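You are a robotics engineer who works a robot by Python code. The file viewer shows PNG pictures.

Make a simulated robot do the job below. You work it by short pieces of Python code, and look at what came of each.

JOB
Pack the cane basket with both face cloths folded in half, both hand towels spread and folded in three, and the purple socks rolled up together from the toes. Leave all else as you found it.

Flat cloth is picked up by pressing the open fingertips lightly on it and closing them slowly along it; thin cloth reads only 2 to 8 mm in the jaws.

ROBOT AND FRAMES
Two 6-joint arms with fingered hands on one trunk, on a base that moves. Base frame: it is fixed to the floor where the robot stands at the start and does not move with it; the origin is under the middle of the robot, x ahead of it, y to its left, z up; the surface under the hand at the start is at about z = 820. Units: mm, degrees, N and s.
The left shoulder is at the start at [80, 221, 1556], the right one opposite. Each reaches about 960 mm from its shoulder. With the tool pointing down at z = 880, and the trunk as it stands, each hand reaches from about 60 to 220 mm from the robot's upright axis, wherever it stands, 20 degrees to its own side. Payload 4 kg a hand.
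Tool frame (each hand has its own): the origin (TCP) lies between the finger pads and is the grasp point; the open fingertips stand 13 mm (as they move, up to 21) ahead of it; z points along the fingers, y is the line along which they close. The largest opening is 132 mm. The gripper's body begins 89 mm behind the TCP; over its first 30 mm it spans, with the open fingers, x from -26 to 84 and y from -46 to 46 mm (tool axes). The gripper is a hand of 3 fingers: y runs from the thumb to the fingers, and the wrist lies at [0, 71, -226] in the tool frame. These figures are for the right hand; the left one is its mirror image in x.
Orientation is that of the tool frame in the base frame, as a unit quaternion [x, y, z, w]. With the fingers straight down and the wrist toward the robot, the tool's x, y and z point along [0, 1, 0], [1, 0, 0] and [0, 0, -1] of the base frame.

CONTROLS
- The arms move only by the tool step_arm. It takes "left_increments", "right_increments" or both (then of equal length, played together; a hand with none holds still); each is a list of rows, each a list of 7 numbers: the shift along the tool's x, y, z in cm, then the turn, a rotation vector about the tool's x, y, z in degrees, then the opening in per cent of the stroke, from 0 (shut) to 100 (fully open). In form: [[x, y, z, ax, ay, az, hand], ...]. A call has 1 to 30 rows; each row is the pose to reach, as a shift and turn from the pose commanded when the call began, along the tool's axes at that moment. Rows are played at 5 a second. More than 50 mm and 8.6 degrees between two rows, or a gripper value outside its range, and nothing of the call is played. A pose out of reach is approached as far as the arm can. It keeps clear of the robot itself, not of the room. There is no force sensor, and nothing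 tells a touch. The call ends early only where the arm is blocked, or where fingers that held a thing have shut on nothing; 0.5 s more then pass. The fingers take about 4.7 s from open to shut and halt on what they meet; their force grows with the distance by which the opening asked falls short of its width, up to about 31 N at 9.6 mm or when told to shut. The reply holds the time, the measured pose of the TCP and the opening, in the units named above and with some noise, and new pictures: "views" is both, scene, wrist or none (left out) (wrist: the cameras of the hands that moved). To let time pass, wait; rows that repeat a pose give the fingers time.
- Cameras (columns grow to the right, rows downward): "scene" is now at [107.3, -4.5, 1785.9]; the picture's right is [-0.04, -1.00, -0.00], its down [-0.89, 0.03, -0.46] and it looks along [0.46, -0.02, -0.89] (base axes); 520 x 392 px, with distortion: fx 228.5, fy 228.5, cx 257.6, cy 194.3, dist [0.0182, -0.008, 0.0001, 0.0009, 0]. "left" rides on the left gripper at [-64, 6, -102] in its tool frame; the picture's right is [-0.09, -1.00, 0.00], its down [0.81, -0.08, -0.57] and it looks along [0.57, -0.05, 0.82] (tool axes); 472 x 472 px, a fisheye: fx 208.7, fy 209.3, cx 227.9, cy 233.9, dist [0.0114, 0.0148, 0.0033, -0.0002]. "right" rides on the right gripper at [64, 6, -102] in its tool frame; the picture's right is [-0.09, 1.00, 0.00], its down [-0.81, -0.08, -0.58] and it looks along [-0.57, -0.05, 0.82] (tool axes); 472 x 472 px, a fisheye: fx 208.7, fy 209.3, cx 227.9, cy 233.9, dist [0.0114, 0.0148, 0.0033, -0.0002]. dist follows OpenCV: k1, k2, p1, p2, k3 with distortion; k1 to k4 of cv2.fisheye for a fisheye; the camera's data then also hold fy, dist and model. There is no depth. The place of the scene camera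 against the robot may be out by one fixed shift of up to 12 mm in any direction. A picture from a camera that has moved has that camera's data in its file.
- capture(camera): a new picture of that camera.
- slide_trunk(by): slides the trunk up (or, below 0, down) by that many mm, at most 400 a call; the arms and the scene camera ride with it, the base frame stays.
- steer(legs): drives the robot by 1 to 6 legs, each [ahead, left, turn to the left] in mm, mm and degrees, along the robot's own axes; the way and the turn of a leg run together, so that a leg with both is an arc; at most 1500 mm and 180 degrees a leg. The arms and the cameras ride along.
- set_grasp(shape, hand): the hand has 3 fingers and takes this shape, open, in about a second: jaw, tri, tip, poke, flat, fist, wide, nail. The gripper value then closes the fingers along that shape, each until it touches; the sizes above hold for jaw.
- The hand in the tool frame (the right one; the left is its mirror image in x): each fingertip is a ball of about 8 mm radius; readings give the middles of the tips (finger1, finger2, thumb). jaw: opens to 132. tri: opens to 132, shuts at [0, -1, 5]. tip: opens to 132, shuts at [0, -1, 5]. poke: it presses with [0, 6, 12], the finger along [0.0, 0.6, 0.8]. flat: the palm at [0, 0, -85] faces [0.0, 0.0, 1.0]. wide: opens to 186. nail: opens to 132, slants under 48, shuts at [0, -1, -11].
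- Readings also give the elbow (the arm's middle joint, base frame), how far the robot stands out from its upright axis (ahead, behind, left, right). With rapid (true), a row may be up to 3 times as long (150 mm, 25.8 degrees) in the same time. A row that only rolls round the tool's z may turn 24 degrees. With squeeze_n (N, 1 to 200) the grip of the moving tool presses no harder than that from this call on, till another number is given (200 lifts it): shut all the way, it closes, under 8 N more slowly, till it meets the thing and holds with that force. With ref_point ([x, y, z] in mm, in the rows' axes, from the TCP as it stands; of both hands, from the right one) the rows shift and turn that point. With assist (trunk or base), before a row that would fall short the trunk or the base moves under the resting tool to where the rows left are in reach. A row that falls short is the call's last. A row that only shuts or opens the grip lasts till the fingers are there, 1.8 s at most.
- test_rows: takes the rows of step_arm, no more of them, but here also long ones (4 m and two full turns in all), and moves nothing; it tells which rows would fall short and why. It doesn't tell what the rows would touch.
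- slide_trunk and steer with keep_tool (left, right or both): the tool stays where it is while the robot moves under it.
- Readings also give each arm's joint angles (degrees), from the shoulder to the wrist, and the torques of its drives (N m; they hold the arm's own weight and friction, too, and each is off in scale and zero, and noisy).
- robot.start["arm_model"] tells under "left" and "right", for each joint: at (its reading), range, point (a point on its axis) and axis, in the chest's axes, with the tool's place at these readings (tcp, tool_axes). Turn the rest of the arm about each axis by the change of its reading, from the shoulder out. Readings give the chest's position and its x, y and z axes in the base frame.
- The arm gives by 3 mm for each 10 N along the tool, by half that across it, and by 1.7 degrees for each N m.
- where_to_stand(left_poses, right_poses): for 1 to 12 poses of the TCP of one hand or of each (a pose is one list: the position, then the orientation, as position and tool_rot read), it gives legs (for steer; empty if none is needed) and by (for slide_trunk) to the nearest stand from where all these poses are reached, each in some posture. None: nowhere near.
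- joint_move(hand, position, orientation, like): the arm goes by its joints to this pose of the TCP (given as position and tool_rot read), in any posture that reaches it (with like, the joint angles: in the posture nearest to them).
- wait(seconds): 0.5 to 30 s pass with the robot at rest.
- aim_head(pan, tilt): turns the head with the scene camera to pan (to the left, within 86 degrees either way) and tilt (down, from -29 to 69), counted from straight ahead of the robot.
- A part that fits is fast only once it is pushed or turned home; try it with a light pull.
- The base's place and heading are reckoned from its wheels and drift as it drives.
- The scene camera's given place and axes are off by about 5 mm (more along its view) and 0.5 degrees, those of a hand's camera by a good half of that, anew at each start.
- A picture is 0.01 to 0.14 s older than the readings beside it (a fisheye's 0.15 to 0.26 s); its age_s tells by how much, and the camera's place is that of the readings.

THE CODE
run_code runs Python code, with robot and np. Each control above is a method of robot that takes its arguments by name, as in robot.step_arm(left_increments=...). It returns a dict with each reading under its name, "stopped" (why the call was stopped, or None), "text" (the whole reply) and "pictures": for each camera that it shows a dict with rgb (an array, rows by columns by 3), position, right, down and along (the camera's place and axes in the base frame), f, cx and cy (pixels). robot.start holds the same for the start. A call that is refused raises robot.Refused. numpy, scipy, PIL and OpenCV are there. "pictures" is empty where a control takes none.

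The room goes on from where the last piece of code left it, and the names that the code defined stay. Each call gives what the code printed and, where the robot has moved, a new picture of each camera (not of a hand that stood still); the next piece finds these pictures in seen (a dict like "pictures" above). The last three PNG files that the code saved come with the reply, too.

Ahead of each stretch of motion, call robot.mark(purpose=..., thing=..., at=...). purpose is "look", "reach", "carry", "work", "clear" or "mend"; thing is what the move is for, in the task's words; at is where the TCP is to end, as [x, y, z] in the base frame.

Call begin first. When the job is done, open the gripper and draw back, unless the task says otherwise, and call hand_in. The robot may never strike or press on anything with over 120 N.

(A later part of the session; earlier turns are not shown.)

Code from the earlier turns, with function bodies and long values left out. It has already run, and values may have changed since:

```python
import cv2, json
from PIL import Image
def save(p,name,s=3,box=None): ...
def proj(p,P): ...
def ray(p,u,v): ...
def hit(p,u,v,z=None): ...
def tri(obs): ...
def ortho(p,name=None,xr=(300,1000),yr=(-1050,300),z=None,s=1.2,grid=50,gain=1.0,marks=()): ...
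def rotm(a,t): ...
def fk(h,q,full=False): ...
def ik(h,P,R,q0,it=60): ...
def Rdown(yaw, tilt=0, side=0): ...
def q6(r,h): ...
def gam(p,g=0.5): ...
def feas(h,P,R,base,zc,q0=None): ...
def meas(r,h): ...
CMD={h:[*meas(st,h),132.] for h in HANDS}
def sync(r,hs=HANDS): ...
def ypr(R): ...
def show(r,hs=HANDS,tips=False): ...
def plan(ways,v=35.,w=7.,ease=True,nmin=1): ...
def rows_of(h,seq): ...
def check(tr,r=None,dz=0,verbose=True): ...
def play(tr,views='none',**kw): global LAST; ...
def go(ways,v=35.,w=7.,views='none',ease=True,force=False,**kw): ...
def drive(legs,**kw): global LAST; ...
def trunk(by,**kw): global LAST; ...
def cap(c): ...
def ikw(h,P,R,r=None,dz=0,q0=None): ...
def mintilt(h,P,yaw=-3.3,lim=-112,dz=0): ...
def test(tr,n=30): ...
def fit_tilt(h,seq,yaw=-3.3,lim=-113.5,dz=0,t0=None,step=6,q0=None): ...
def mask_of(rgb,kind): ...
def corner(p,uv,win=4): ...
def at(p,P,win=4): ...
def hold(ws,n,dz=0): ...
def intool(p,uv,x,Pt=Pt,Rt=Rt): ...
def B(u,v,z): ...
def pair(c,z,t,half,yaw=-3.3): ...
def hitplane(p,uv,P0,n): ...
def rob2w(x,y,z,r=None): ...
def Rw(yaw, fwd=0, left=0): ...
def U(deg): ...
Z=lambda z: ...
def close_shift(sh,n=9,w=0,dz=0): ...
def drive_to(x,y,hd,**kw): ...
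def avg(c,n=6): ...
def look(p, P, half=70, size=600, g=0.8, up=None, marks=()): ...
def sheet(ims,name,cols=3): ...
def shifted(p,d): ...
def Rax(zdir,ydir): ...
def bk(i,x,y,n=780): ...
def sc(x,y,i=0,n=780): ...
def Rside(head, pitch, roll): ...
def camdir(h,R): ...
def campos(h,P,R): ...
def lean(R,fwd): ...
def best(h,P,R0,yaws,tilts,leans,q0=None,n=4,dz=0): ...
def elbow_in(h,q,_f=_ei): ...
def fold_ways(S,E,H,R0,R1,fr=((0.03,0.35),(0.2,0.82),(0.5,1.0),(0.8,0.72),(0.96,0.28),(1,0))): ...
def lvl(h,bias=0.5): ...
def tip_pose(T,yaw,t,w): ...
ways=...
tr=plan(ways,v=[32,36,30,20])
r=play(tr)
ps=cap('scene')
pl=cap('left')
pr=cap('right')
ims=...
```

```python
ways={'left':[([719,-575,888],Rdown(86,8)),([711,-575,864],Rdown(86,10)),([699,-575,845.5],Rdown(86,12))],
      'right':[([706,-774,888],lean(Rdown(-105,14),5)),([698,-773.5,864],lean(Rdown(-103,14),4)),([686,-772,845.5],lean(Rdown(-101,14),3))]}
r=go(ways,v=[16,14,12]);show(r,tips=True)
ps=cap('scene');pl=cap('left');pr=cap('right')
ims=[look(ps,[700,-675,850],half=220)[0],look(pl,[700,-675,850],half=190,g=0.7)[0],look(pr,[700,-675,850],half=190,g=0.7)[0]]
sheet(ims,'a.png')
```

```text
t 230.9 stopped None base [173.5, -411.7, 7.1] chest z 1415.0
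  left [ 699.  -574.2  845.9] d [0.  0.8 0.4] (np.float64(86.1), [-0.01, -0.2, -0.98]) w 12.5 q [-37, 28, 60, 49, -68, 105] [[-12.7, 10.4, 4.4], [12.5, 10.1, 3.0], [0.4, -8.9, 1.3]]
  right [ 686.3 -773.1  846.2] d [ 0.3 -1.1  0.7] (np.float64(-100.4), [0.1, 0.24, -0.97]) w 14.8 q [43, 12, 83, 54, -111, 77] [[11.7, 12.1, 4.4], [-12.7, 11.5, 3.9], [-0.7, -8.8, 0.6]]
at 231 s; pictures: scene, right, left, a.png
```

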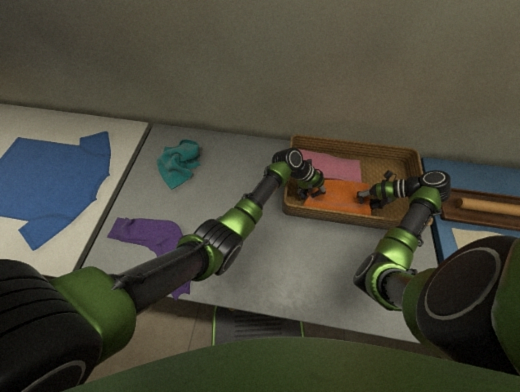

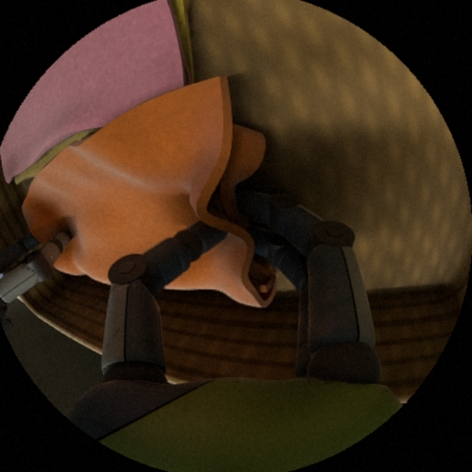

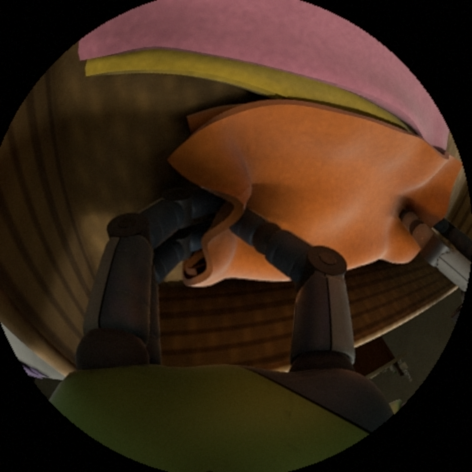

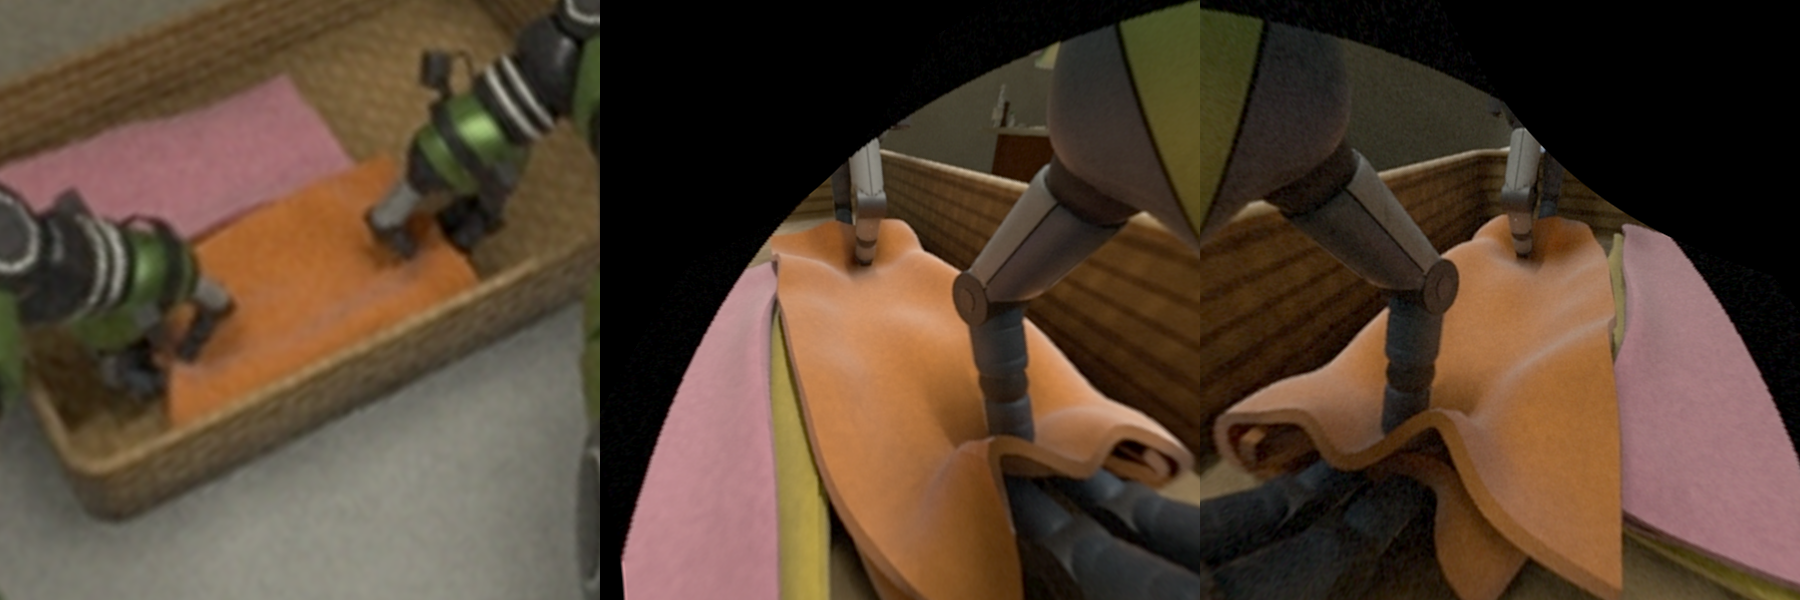

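```python
pl=avg('left',3)
ortho(dict(pl,rgb=gam(pl,0.6)),'a.png',xr=(580,820),yr=(-640,-420),z=827,s=3,grid=20)
ortho(dict(pl,rgb=gam(pl,0.6)),'b.png',xr=(580,820),yr=(-640,-420),z=902,s=3,grid=20)
print(pl['position'])
```

```text
[ 765.6 -551.3  944.1]
at 231 s; pictures: a.png, b.png
```

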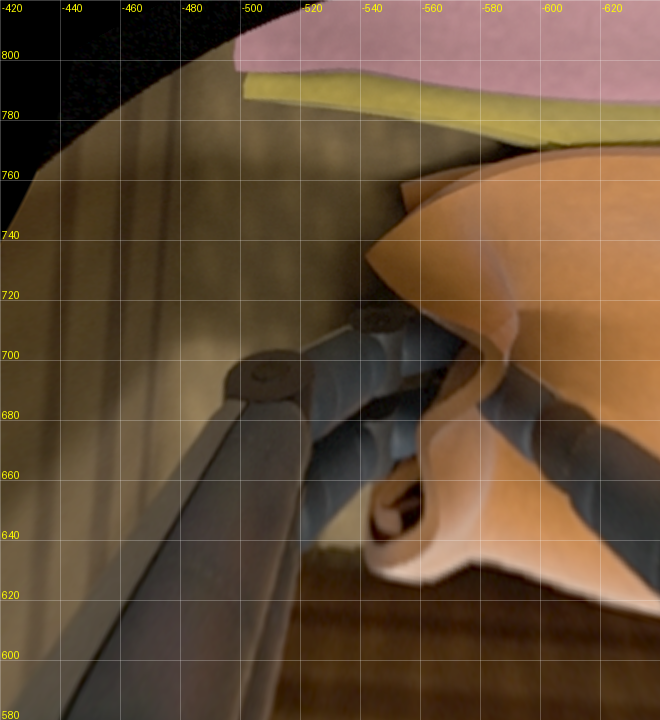

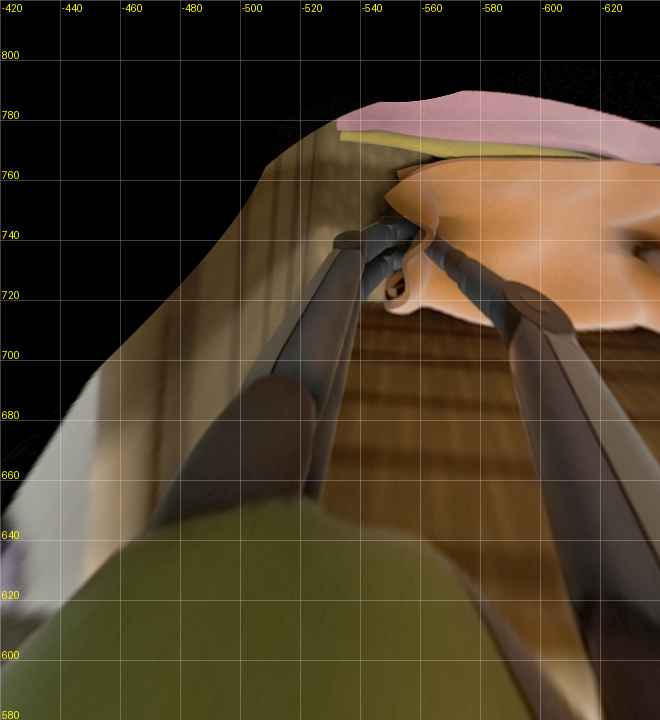

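```python
robot.mark(purpose='clear',thing='orange hand towel',at=[690,-676,960])
ways={'left':[([699.5,-570,846],Rdown(86,11),18),([700.5,-551,848],Rdown(86,7),48),([701,-543,872],Rdown(86,3),50),([690,-540,950],Rdown(86,3),50)],
      'right':[([685.5,-777,846],lean(Rdown(-101,14),3),18),([683,-798,849],lean(Rdown(-102,12),3),50),([682,-812,873],lean(Rdown(-106,10),4),52),([665,-805,950],lean(Rdown(-116,10),4),52)]}
tr=plan(ways,v=[10,10,14,28]);check(tr)
r=play(tr);show(r)
ps=cap('scene');pl=cap('left');pr=cap('right')
ims=[look(ps,[700,-675,850],half=220)[0],look(pl,[700,-675,850],half=190,g=0.7)[0],look(pr,[700,-675,850],half=190,g=0.7)[0]]
sheet(ims,'a.png')
```

```text
left rows 16 maxerr 0 at 10 qmin [-37, 28, 58, 38, -87, 104] qmax [-36, 29, 80, 50, -68, 121] maxdq 5.0
right rows 16 maxerr 0 at 10 qmin [43, 10, 82, 52, -114, 76] qmax [48, 14, 104, 57, -111, 98] maxdq 6.0
t 234.6 stopped None base [173.4, -411.7, 7.1] chest z 1414.9
  left [ 690.2 -539.5  949.8] d [ 0.2  0.5 -0.2] (np.float64(86.1), [0.0, -0.05, -1.0]) w 49.3 q [-37, 27, 82, 38, -87, 122] 
  right [ 665.4 -806.1  950.3] d [ 0.4 -1.1  0.3] (np.float64(-115.4), [0.14, 0.16, -0.98]) w 51.7 q [48, 10, 105, 57, -114, 98]
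at 235 s; pictures: scene, right, left, a.png
```

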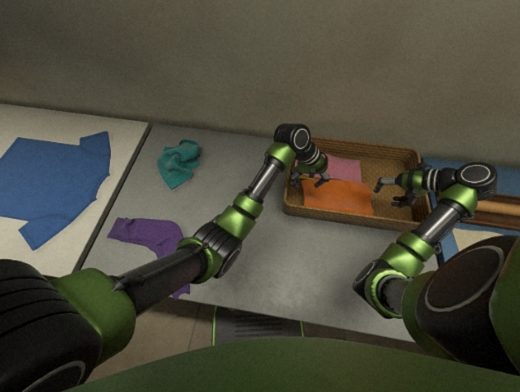

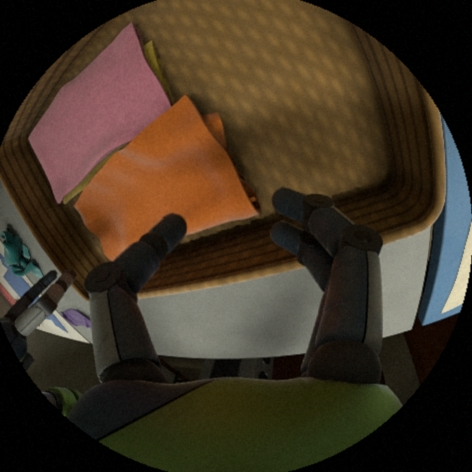

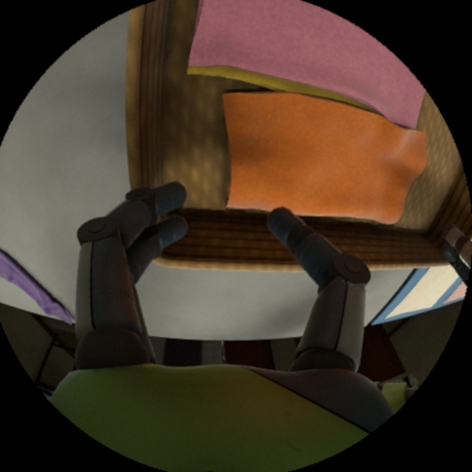

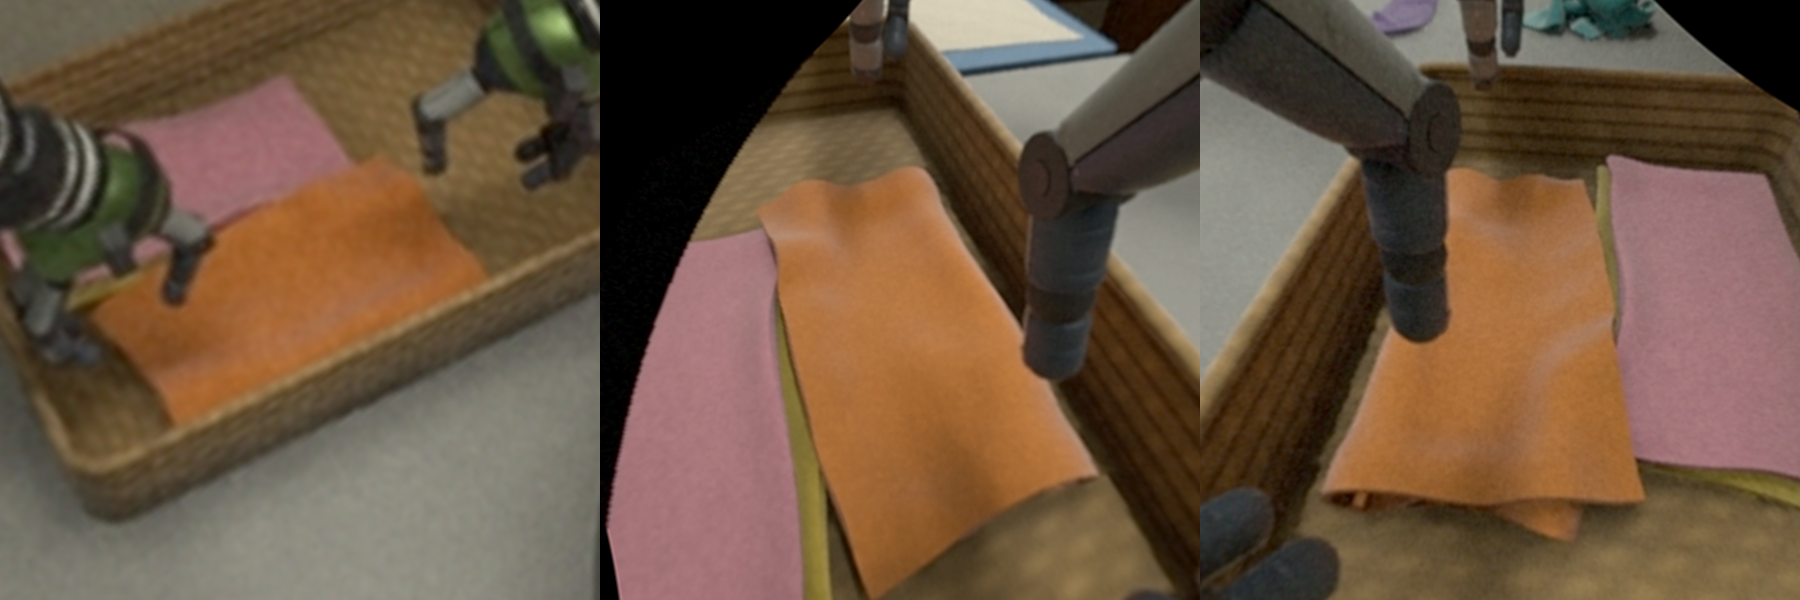

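```python
pl=avg('left',5);pr=avg('right',5);ps=avg('scene',8)
a=ortho(dict(pl,rgb=gam(pl,0.7)),'a.png',xr=(590,960),yr=(-900,-460),z=845,s=2,grid=50)
ims=[look(pr,[700,-800,840],half=100,g=0.6,size=700)[0],look(pl,[700,-545,840],half=100,g=0.6,size=700)[0]]
sheet(ims,'b.png',2)
ortho(shifted(dict(ps,rgb=gam(ps,0.7)),[-7,-5,0]),'c.png',xr=(660,1000),yr=(-170,170),z=830,s=3,grid=50)
```

```text
at 235 s; pictures: a.png, b.png, c.png
```

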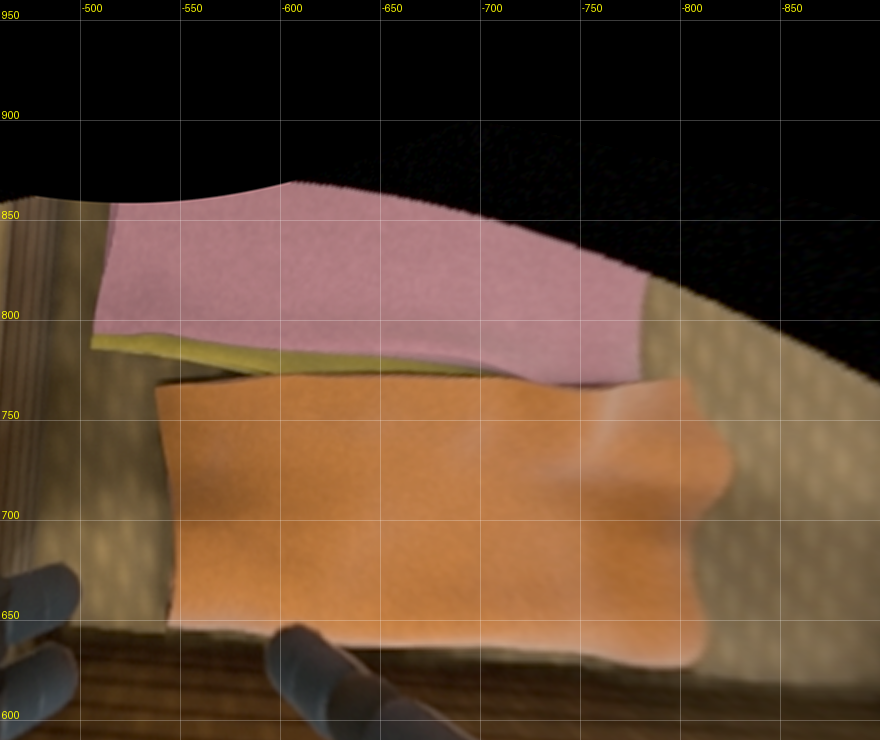

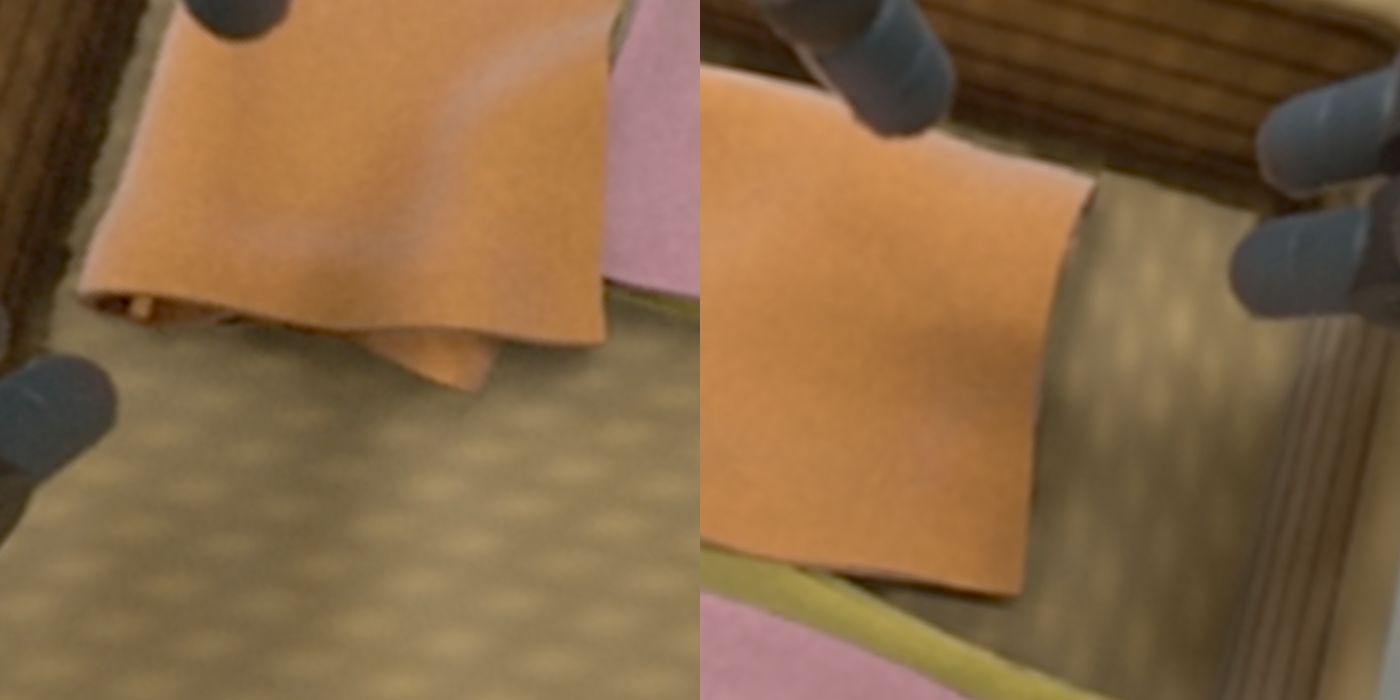

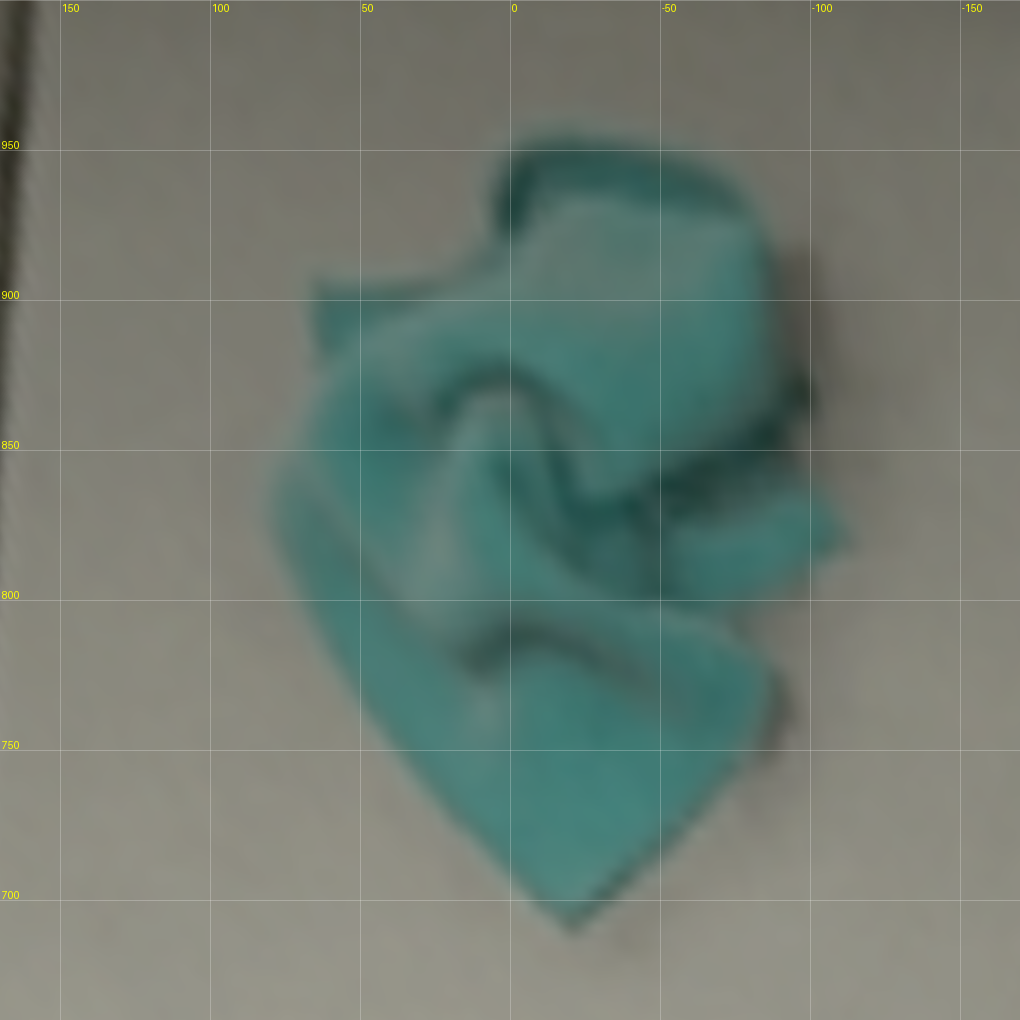

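```python
print([(j['range']) for j in robot.start['arm_model']['right']['joints']] if 'joints' in robot.start['arm_model']['right'] else robot.start['arm_model']['right'])
ims=[look(pr,[830,-10,840],half=170,g=0.6,size=700)[0],look(ps,[830,-10,840],half=170,g=0.6,size=700)[0]]
sheet(ims,'b.png',2)
```

```text
{'at': [14.71, 36.41, 0.0, 40.89, -10.38, -115.79, -16.0], 'range': [[-107.0, 107.0], [-66.0, 124.0], [0.0, 0.0], [2.0, 147.0], [-164.0, 164.0], [-115.0, 115.0], [-172.0, 172.0]], 'point': [[74.3, -219.2, 104.2], [74.7, -219.3, 0.6], [139.6, -236.4, -89.7], [320.5, -283.9, -277.8], [415.9, -308.9, -338.5], [635.5, -366.6, -388.8], [590.9, -366.6, -442.8]], 'axis': [[0.0034, -0.001, -1.0], [-0.254, -0.9672, 0.0001], [0.0, 0.0, 0.0], [-0.254, -0.9672, 0.0001], [0.9443, -0.248, -0.2164], [-0.2121, -0.9613, 0.176], [-0.6374, -0.0004, -0.7705]], 'slides': [False, False, False, False, False, False, False], 'tcp': [566.3, -366.7, -614.9], 'tool_axes': [[-0.0004, 1.0, -0.0003], [1.0, 0.0004, 0.007], [0.007, -0.0003, -1.0]]}
at 235 s; pictures: b.png
```

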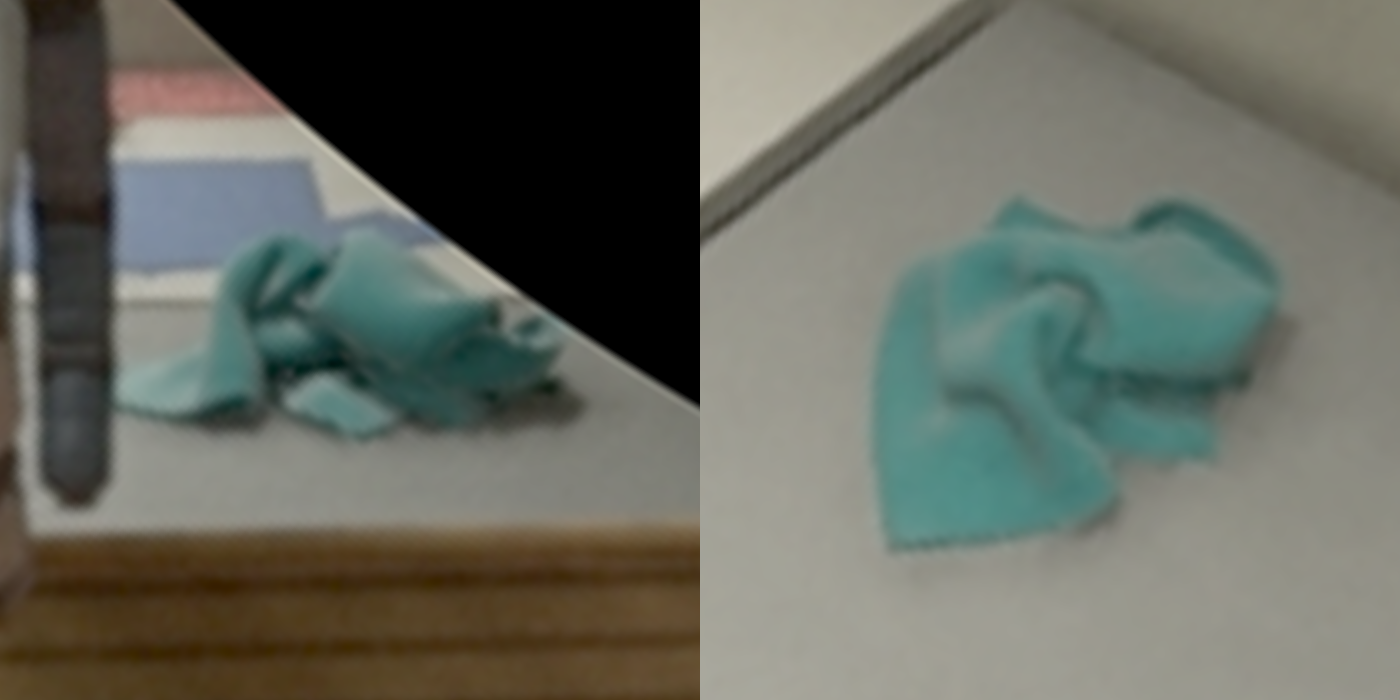

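```python
robot.mark(purpose='reach',thing='teal hand towel',at=[745,-20,840])
r=drive_to(168,-235,3.0);show(r)
ps=avg('scene',8)
ortho(shifted(dict(ps,rgb=gam(ps,0.7)),[-7,-5,0]),'c.png',xr=(660,1000),yr=(-170,170),z=830,s=3,grid=50)
for h,y in (('left',90),('right',-90)):
    print(h,best(h,np.array([745,-20,836.]),Rdown(y,0),[y-10,y,y+10],(0,),(0,),n=3))
```

```text
t 236.9 stopped None base [169.8, -233.2, 3.0] chest z 1414.9
  left [ 674.5 -398.5  949.7] d [0. 0. 0.] (np.float64(82.1), [-0.01, -0.05, -1.0]) w 49.3 q [-37, 27, 82, 38, -87, 122] 
  right [ 630.7 -662.6  950.1] d [0. 0. 0.] (np.float64(-119.5), [0.16, 0.15, -0.98]) w 51.7 q [48, 9, 105, 57, -114, 98] 
left [(0, 90, 0, 0, [4, 21, 72, 40, -97, 87]), (10, 80, 0, 0, [4, 23, 69, 39, -102, 79]), (10, 100, 0, 0, [4, 19, 75, 40, -91, 95])]
right [(0, -90, 0, 0, [-34, 41, 38, 37, -59, 113]), (10, -100, 0, 0, [-34, 39, 43, 32, -55, 125]), (10, -80, 0, 0, [-33, 45, 31, 40, -63, 101])]
at 237 s; pictures: scene, right, left, c.png
```

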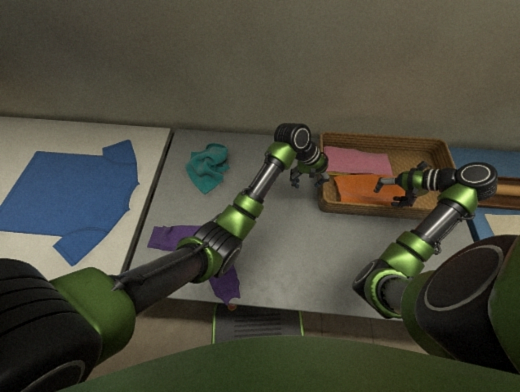

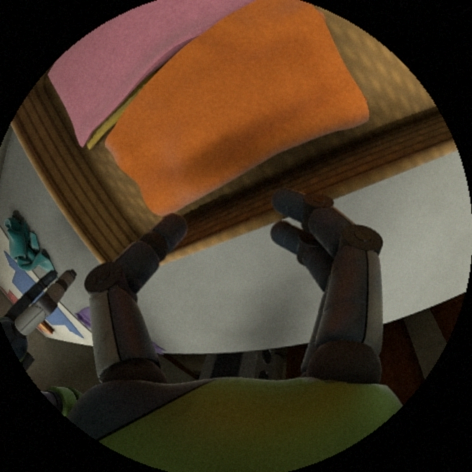

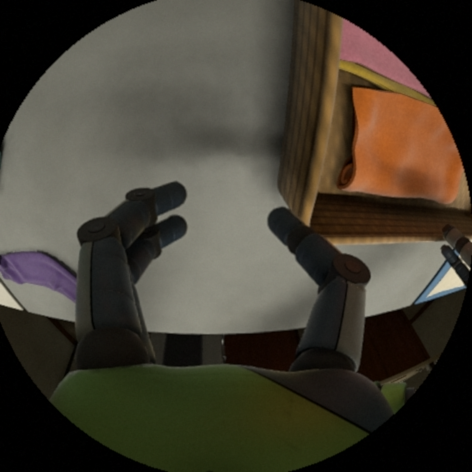

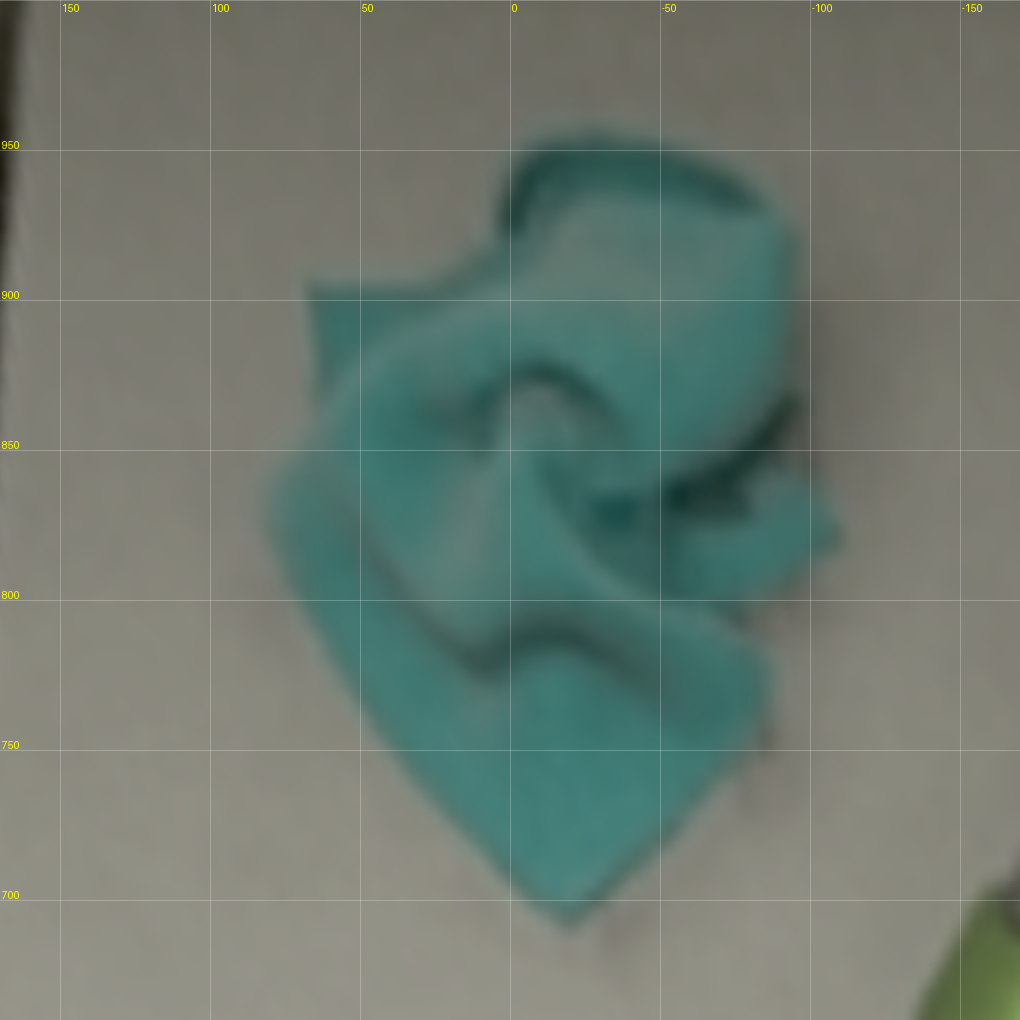

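```python
ways={'left':[([715,-200,975],Rdown(86,3),48),([742,-18,955],Rdown(90,0),46)],
      'right':[([670,-480,965],Rdown(-104,10),50),([740,-290,955],Rdown(-92,10),48)]}
r=go(ways,v=42);show(r,tips=True)
pl=avg('left',5);pr=avg('right',5)
ortho(dict(pl,rgb=gam(pl,0.6)),'a.png',xr=(660,940),yr=(-150,130),z=826,s=3.2,grid=20)
ims=[look(pr,[830,-10,840],half=170,g=0.6,size=900)[0]]
sheet(ims,'b.png',1)
```

```text
t 240.5 stopped None base [169.8, -233.2, 3.0] chest z 1414.9
  left [742.2 -16.5 954.9] d [ 0.2  1.5 -0.1] (np.float64(90.0), [0.0, -0.0, -1.0]) w 46.7 q [4, 22, 91, 44, -112, 100] [[-12.0, 31.3, 5.0], [11.6, 32.3, 4.9], [0.1, -33.2, 3.9]]
  right [ 739.7 -288.   954.9] d [-0.3  2.  -0.1] (np.float64(-91.8), [0.0, 0.17, -0.99]) w 49.1 q [-4, 17, 96, 50, -98, 113] [[12.5, 31.8, 5.3], [-11.6, 31.7, 4.8], [0.6, -33.4, 4.1]]
at 241 s; pictures: scene, right, left, a.png, b.png
```

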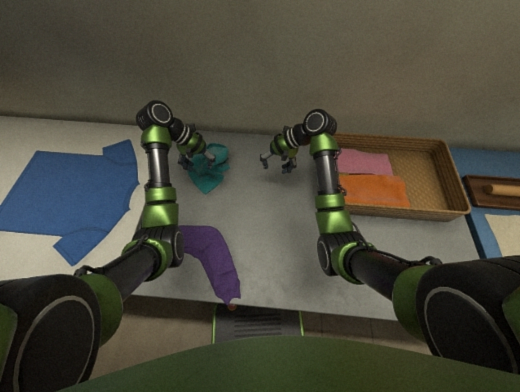

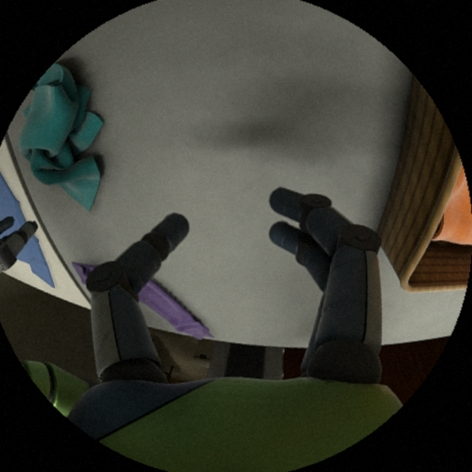

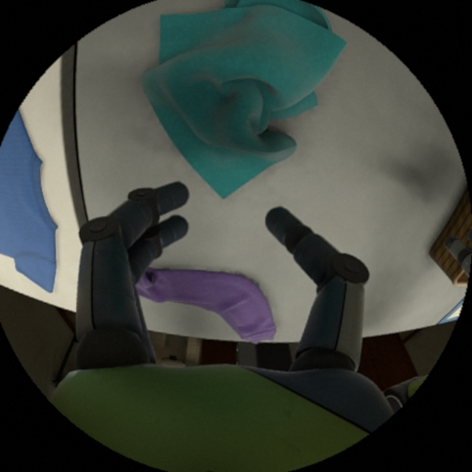

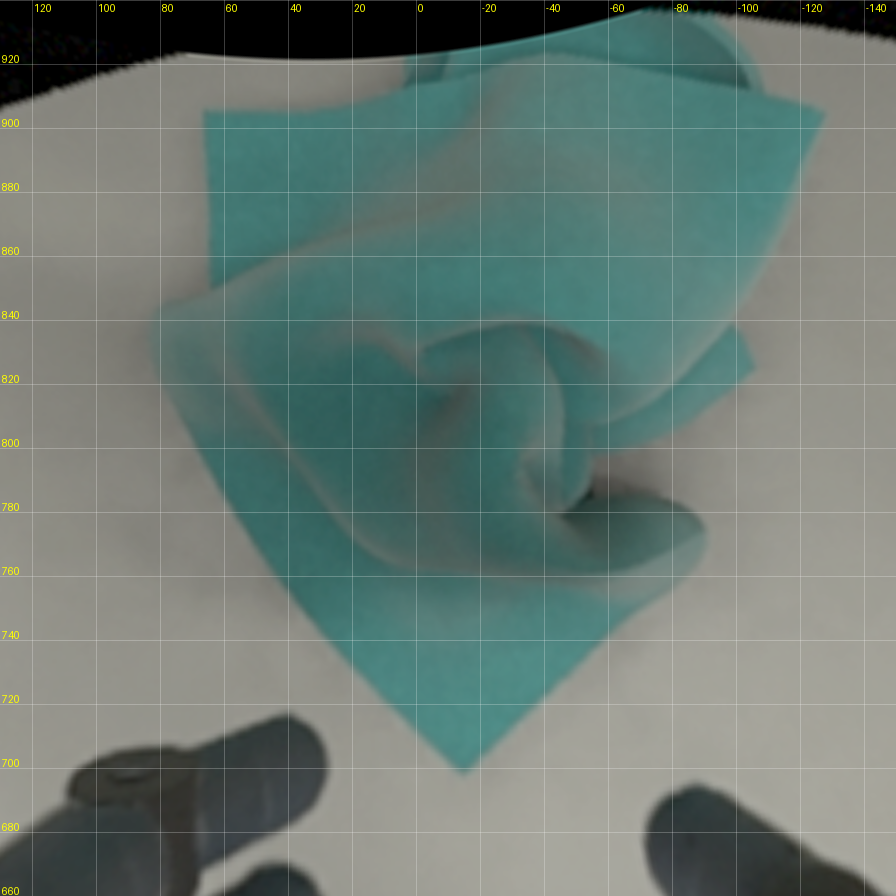

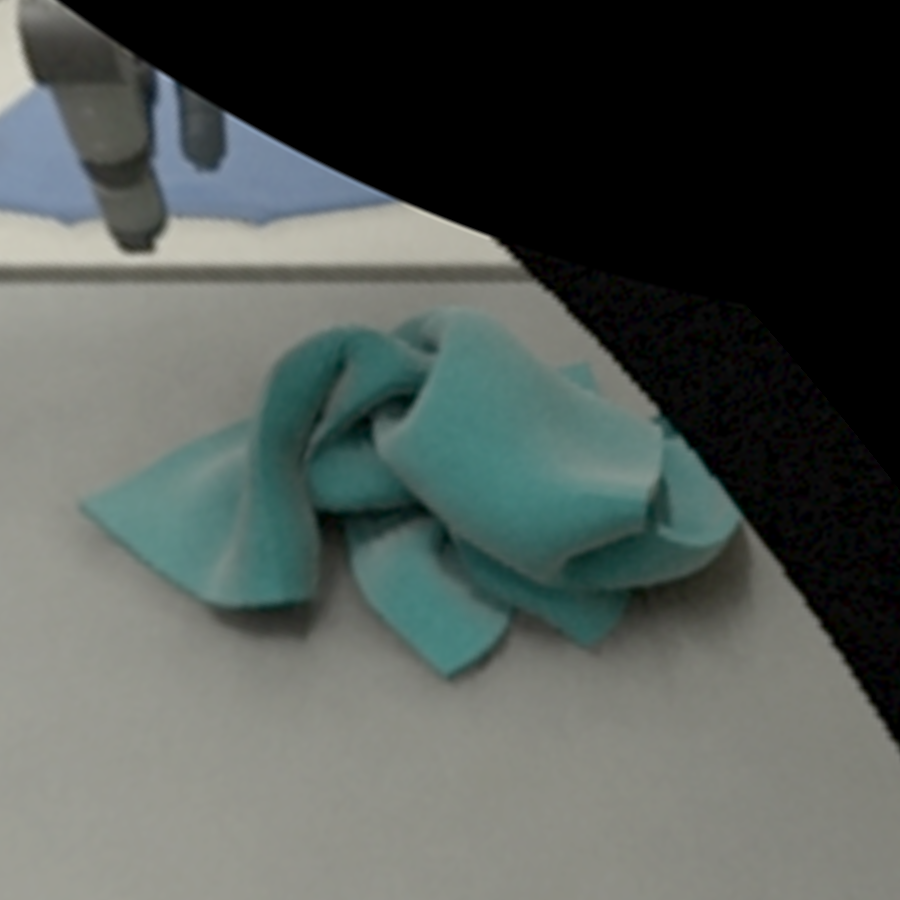

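```python
pl=avg('left',24);pr=avg('right',24)
def enh(im,clip=3.0):
    g=im[...,1].astype(np.uint8)
    g=cv2.createCLAHE(clip,(4,4)).apply(g).astype(float)
    g=g+1.2*(g-cv2.GaussianBlur(g,(0,0),6))
    return np.repeat(np.clip(g,0,255).astype(np.uint8)[...,None],3,2)
a,bl=look(pl,[820,-15,850],half=135,g=0.7,size=1000,up=[1,0,0]);Image.fromarray(enh(a)).save('a.png')
b,br=look(pr,[820,-15,850],half=150,g=0.7,size=1000);Image.fromarray(enh(b)).save('b.png')
```

```text
at 241 s; pictures: a.png, b.png
```

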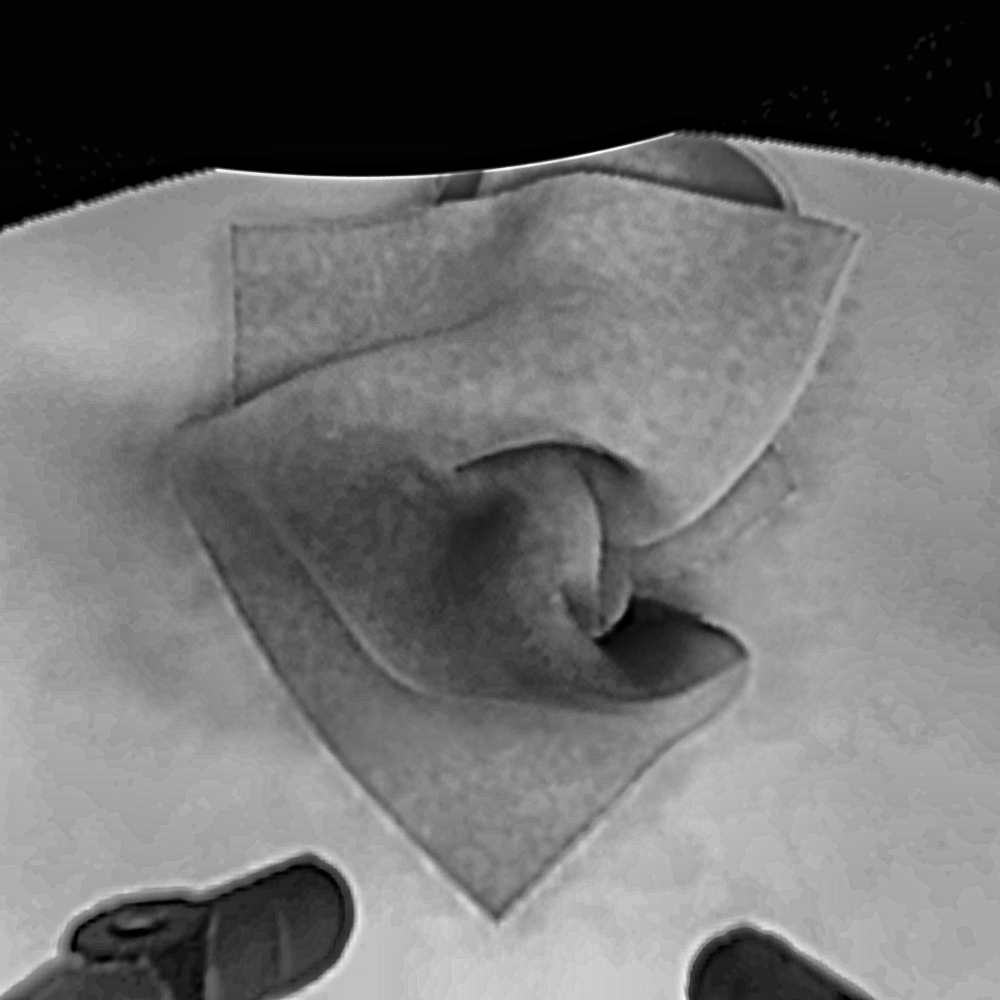

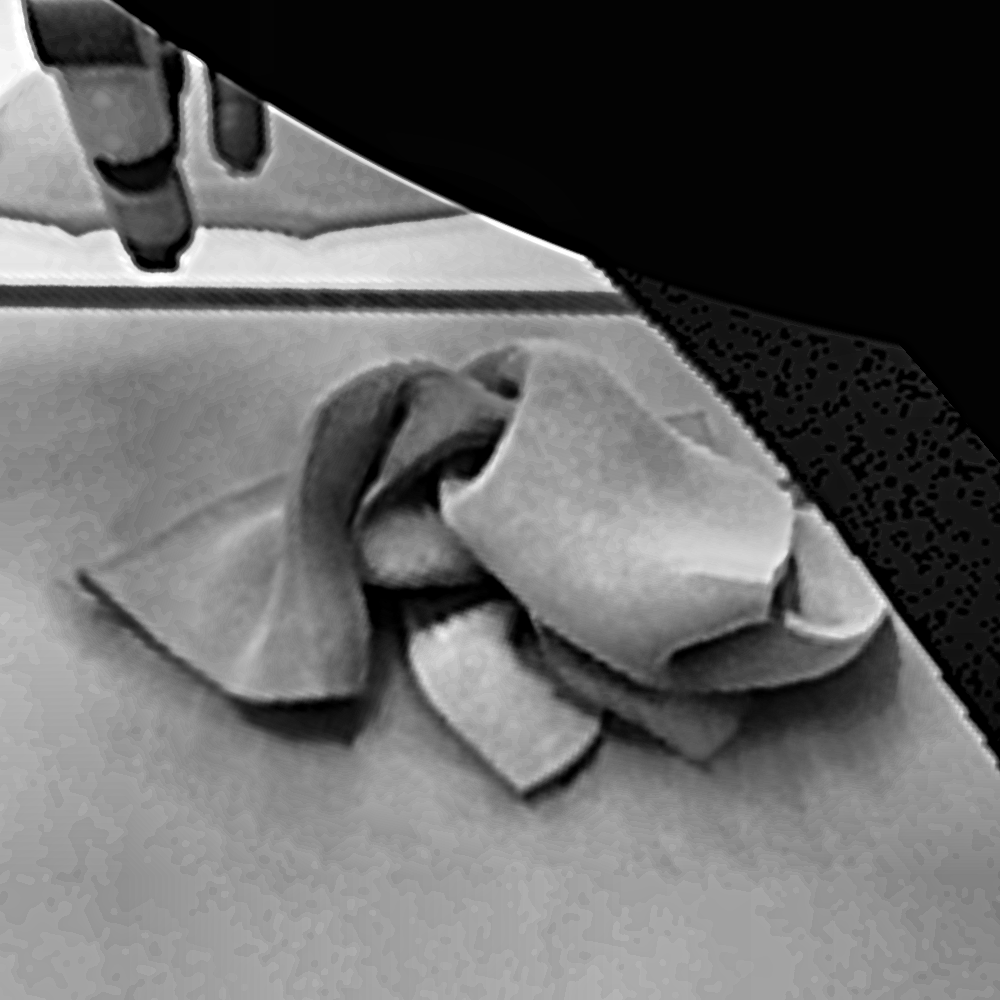

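```python
A0=np.array(hit(pl,*bl(497,920)[1:],824.5));print(A0,hit(pl,*bl(330,748)[1:],824.5),hit(pl,*bl(660,750)[1:],826))
print(tri([bl(497,920),br(78,575)]),tri([bl(232,226),br(705,412)]))
PA=np.array([744,-1,833.]);RA=Rdown(-128,0)
ways={'left':[([745,70,975],Rdown(90,4),46),([740,140,975],Rdown(90,8),46),(None,None,None)],
      'right':[([730,-180,945],Rdown(-106,6),46),([728,-40,915],Rdown(-124,1),44),([740,-3,862],RA,44)]}
tr=plan(ways,v=[36,36,22]);check(tr);print(test(tr))
```

```text
[697.71202758 -14.90633781 824.5       ] [747.6968837   34.57116135 824.5       ] [746.86391433 -63.34372394 826.        ]
(array([694.0311085 , -14.97720916, 825.3119712 ]), [3.7, 3.7]) (array([900.90467536,  63.92950201, 832.27604975]), [1.4, 1.4])
left rows 12 maxerr 37 at 8 qmin [6, 23, 78, 44, -115, 87] qmax [24, 31, 90, 52, -113, 99] maxdq 3.0
right rows 12 maxerr 0 at 0 qmin [-39, 17, 55, 9, -96, 115] qmax [-5, 35, 96, 48, -50, 167] maxdq 7.0
left hand would fall short: row 3, 4, 5, 6, 7, 8, 9, 10, 11, 12 (row 3: joint 5 at its end (1 is at the shoulder); short by 20.0 mm and 1.0 degrees; the last pose is in reach with the trunk moved by 100.0 mm; with assist the robot looks for a place from which the rows are in reach)
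left fingertips at the last pose, as now bent (base frame): [[752.0, 170.0, 965.0], [728.0, 171.0, 965.0], [740.0, 107.0, 975.0]]
right fingertips at the last pose, as now bent (base frame): [[729.0, -35.0, 856.0], [7
at 241 s; pictures: scene
```

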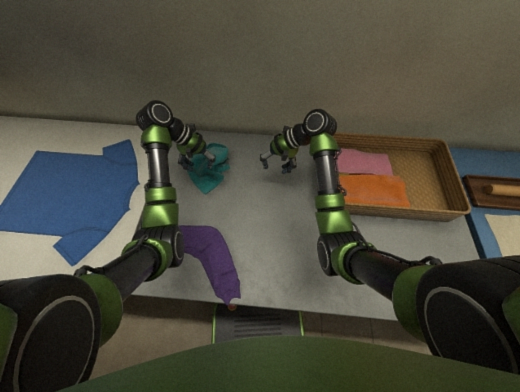

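```python
robot.mark(purpose='reach',thing='teal hand towel',at=PA.tolist())
ways={'left':[([745,65,965],lean(Rdown(100,2),4),46),([745,135,962],lean(Rdown(112,4),6),46),(None,None,None)],
      'right':[([730,-180,945],Rdown(-106,6),46),([728,-40,912],Rdown(-123,1),44),([740,-3,862],RA,44)]}
r=go(ways,v=[36,36,22]);show(r,tips=True)
pr=avg('right',5)
R=CMD['right'][1];tp=[PA+R@np.array(f) for f in r['right_fingertips']]
ortho(dict(pr,rgb=gam(pr,0.6)),'a.png',xr=(680,820),yr=(-90,70),z=824.5,s=5,grid=20,marks=tp)
print(lvl('right'),np.round(tp))
```

```text
t 244.2 stopped None base [169.8, -233.2, 3.0] chest z 1414.9
  left [744.9 135.5 960.9] d [-0.1  0.5 -1.1] (np.float64(111.4), [0.13, -0.07, -0.99]) w 46.7 q [24, 21, 92, 49, -105, 100] [[-12.0, 31.3, 5.0], [11.6, 32.3, 4.9], [0.1, -33.2, 3.9]]
  right [739.3  -2.6 861.6] d [-0.7  0.4 -0.4] (np.float64(-128.0), [-0.0, -0.0, -1.0]) w 44.3 q [-39, 34, 56, 8, -51, 167] [[12.0, 29.1, 5.3], [-12.0, 30.8, 4.7], [0.0, -31.7, 4.2]]
(np.float64(-1.2080044835042494), np.float64(12.6)) [[736. -31. 828.]
 [716. -18. 828.]
 [764.  24. 829.]]
at 244 s; pictures: scene, right, left, a.png
```

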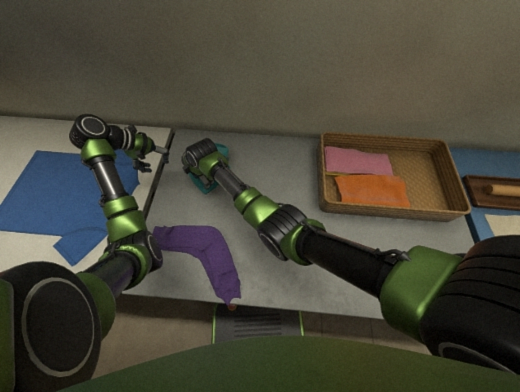

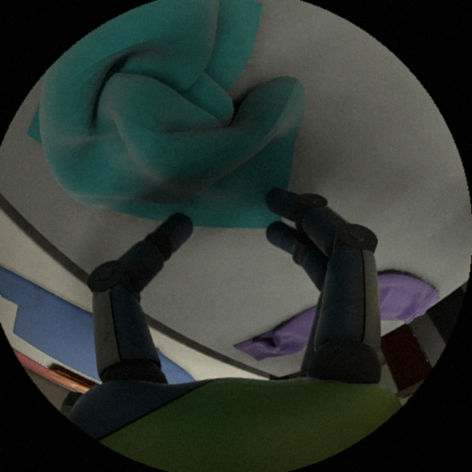

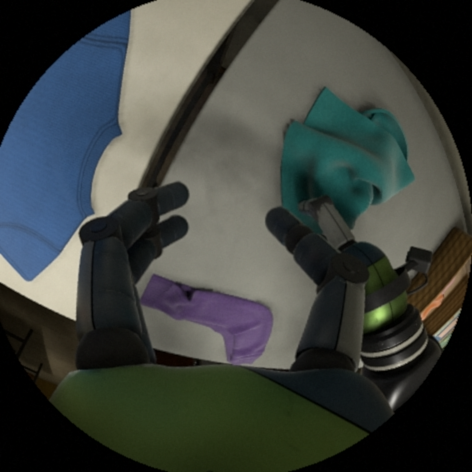

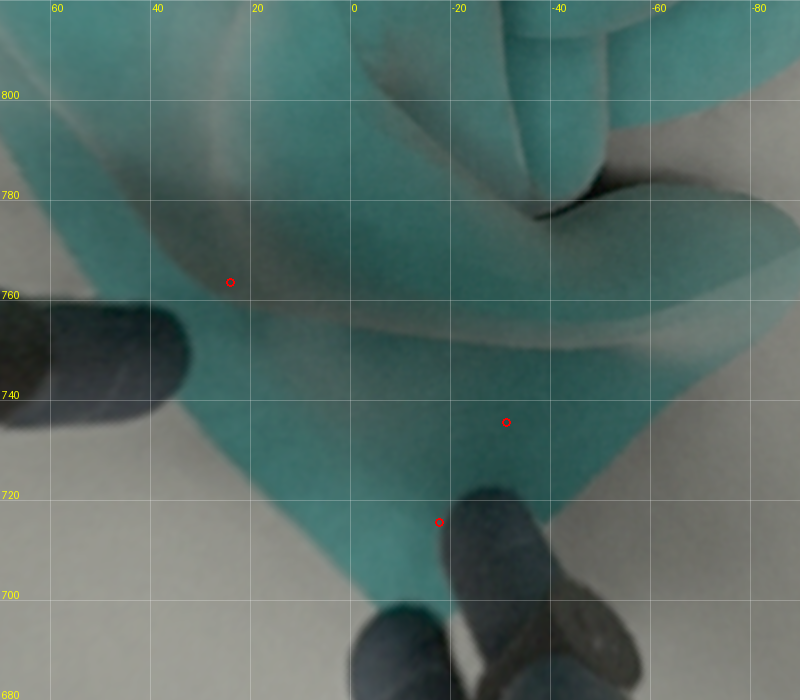

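```python
RA=Rdown(-128,-1.0)
tr=plan({'right':[([743,-1,845],RA,44),([744,-1,833.5],RA,44)]},v=[12,7])
for k in range(1,13): tr['right'].append((np.array([744,-1,833.5]),RA,44*(1-k/12)))
r=play(tr);show(r,['right'],tips=True)
pr=avg('right',3);pl=avg('left',3)
sheet([look(pr,[744,-1,835],half=70,g=0.6)[0],look(pl,[744,-1,835],half=70,g=0.6)[0]],'a.png',2)
```

```text
t 248.2 stopped None base [169.8, -233.2, 3.0] chest z 1415.0
  right [744.3  -0.  836.1] d [0.3 1.  2.6] (np.float64(-128.1), [-0.01, -0.01, -1.0]) w 18.3 q [-39, 37, 46, 9, -45, 166] [[12.1, 13.1, 2.7], [-11.4, 10.8, 2.4], [-0.3, -8.4, -1.8]]
at 248 s; pictures: scene, right, a.png
```

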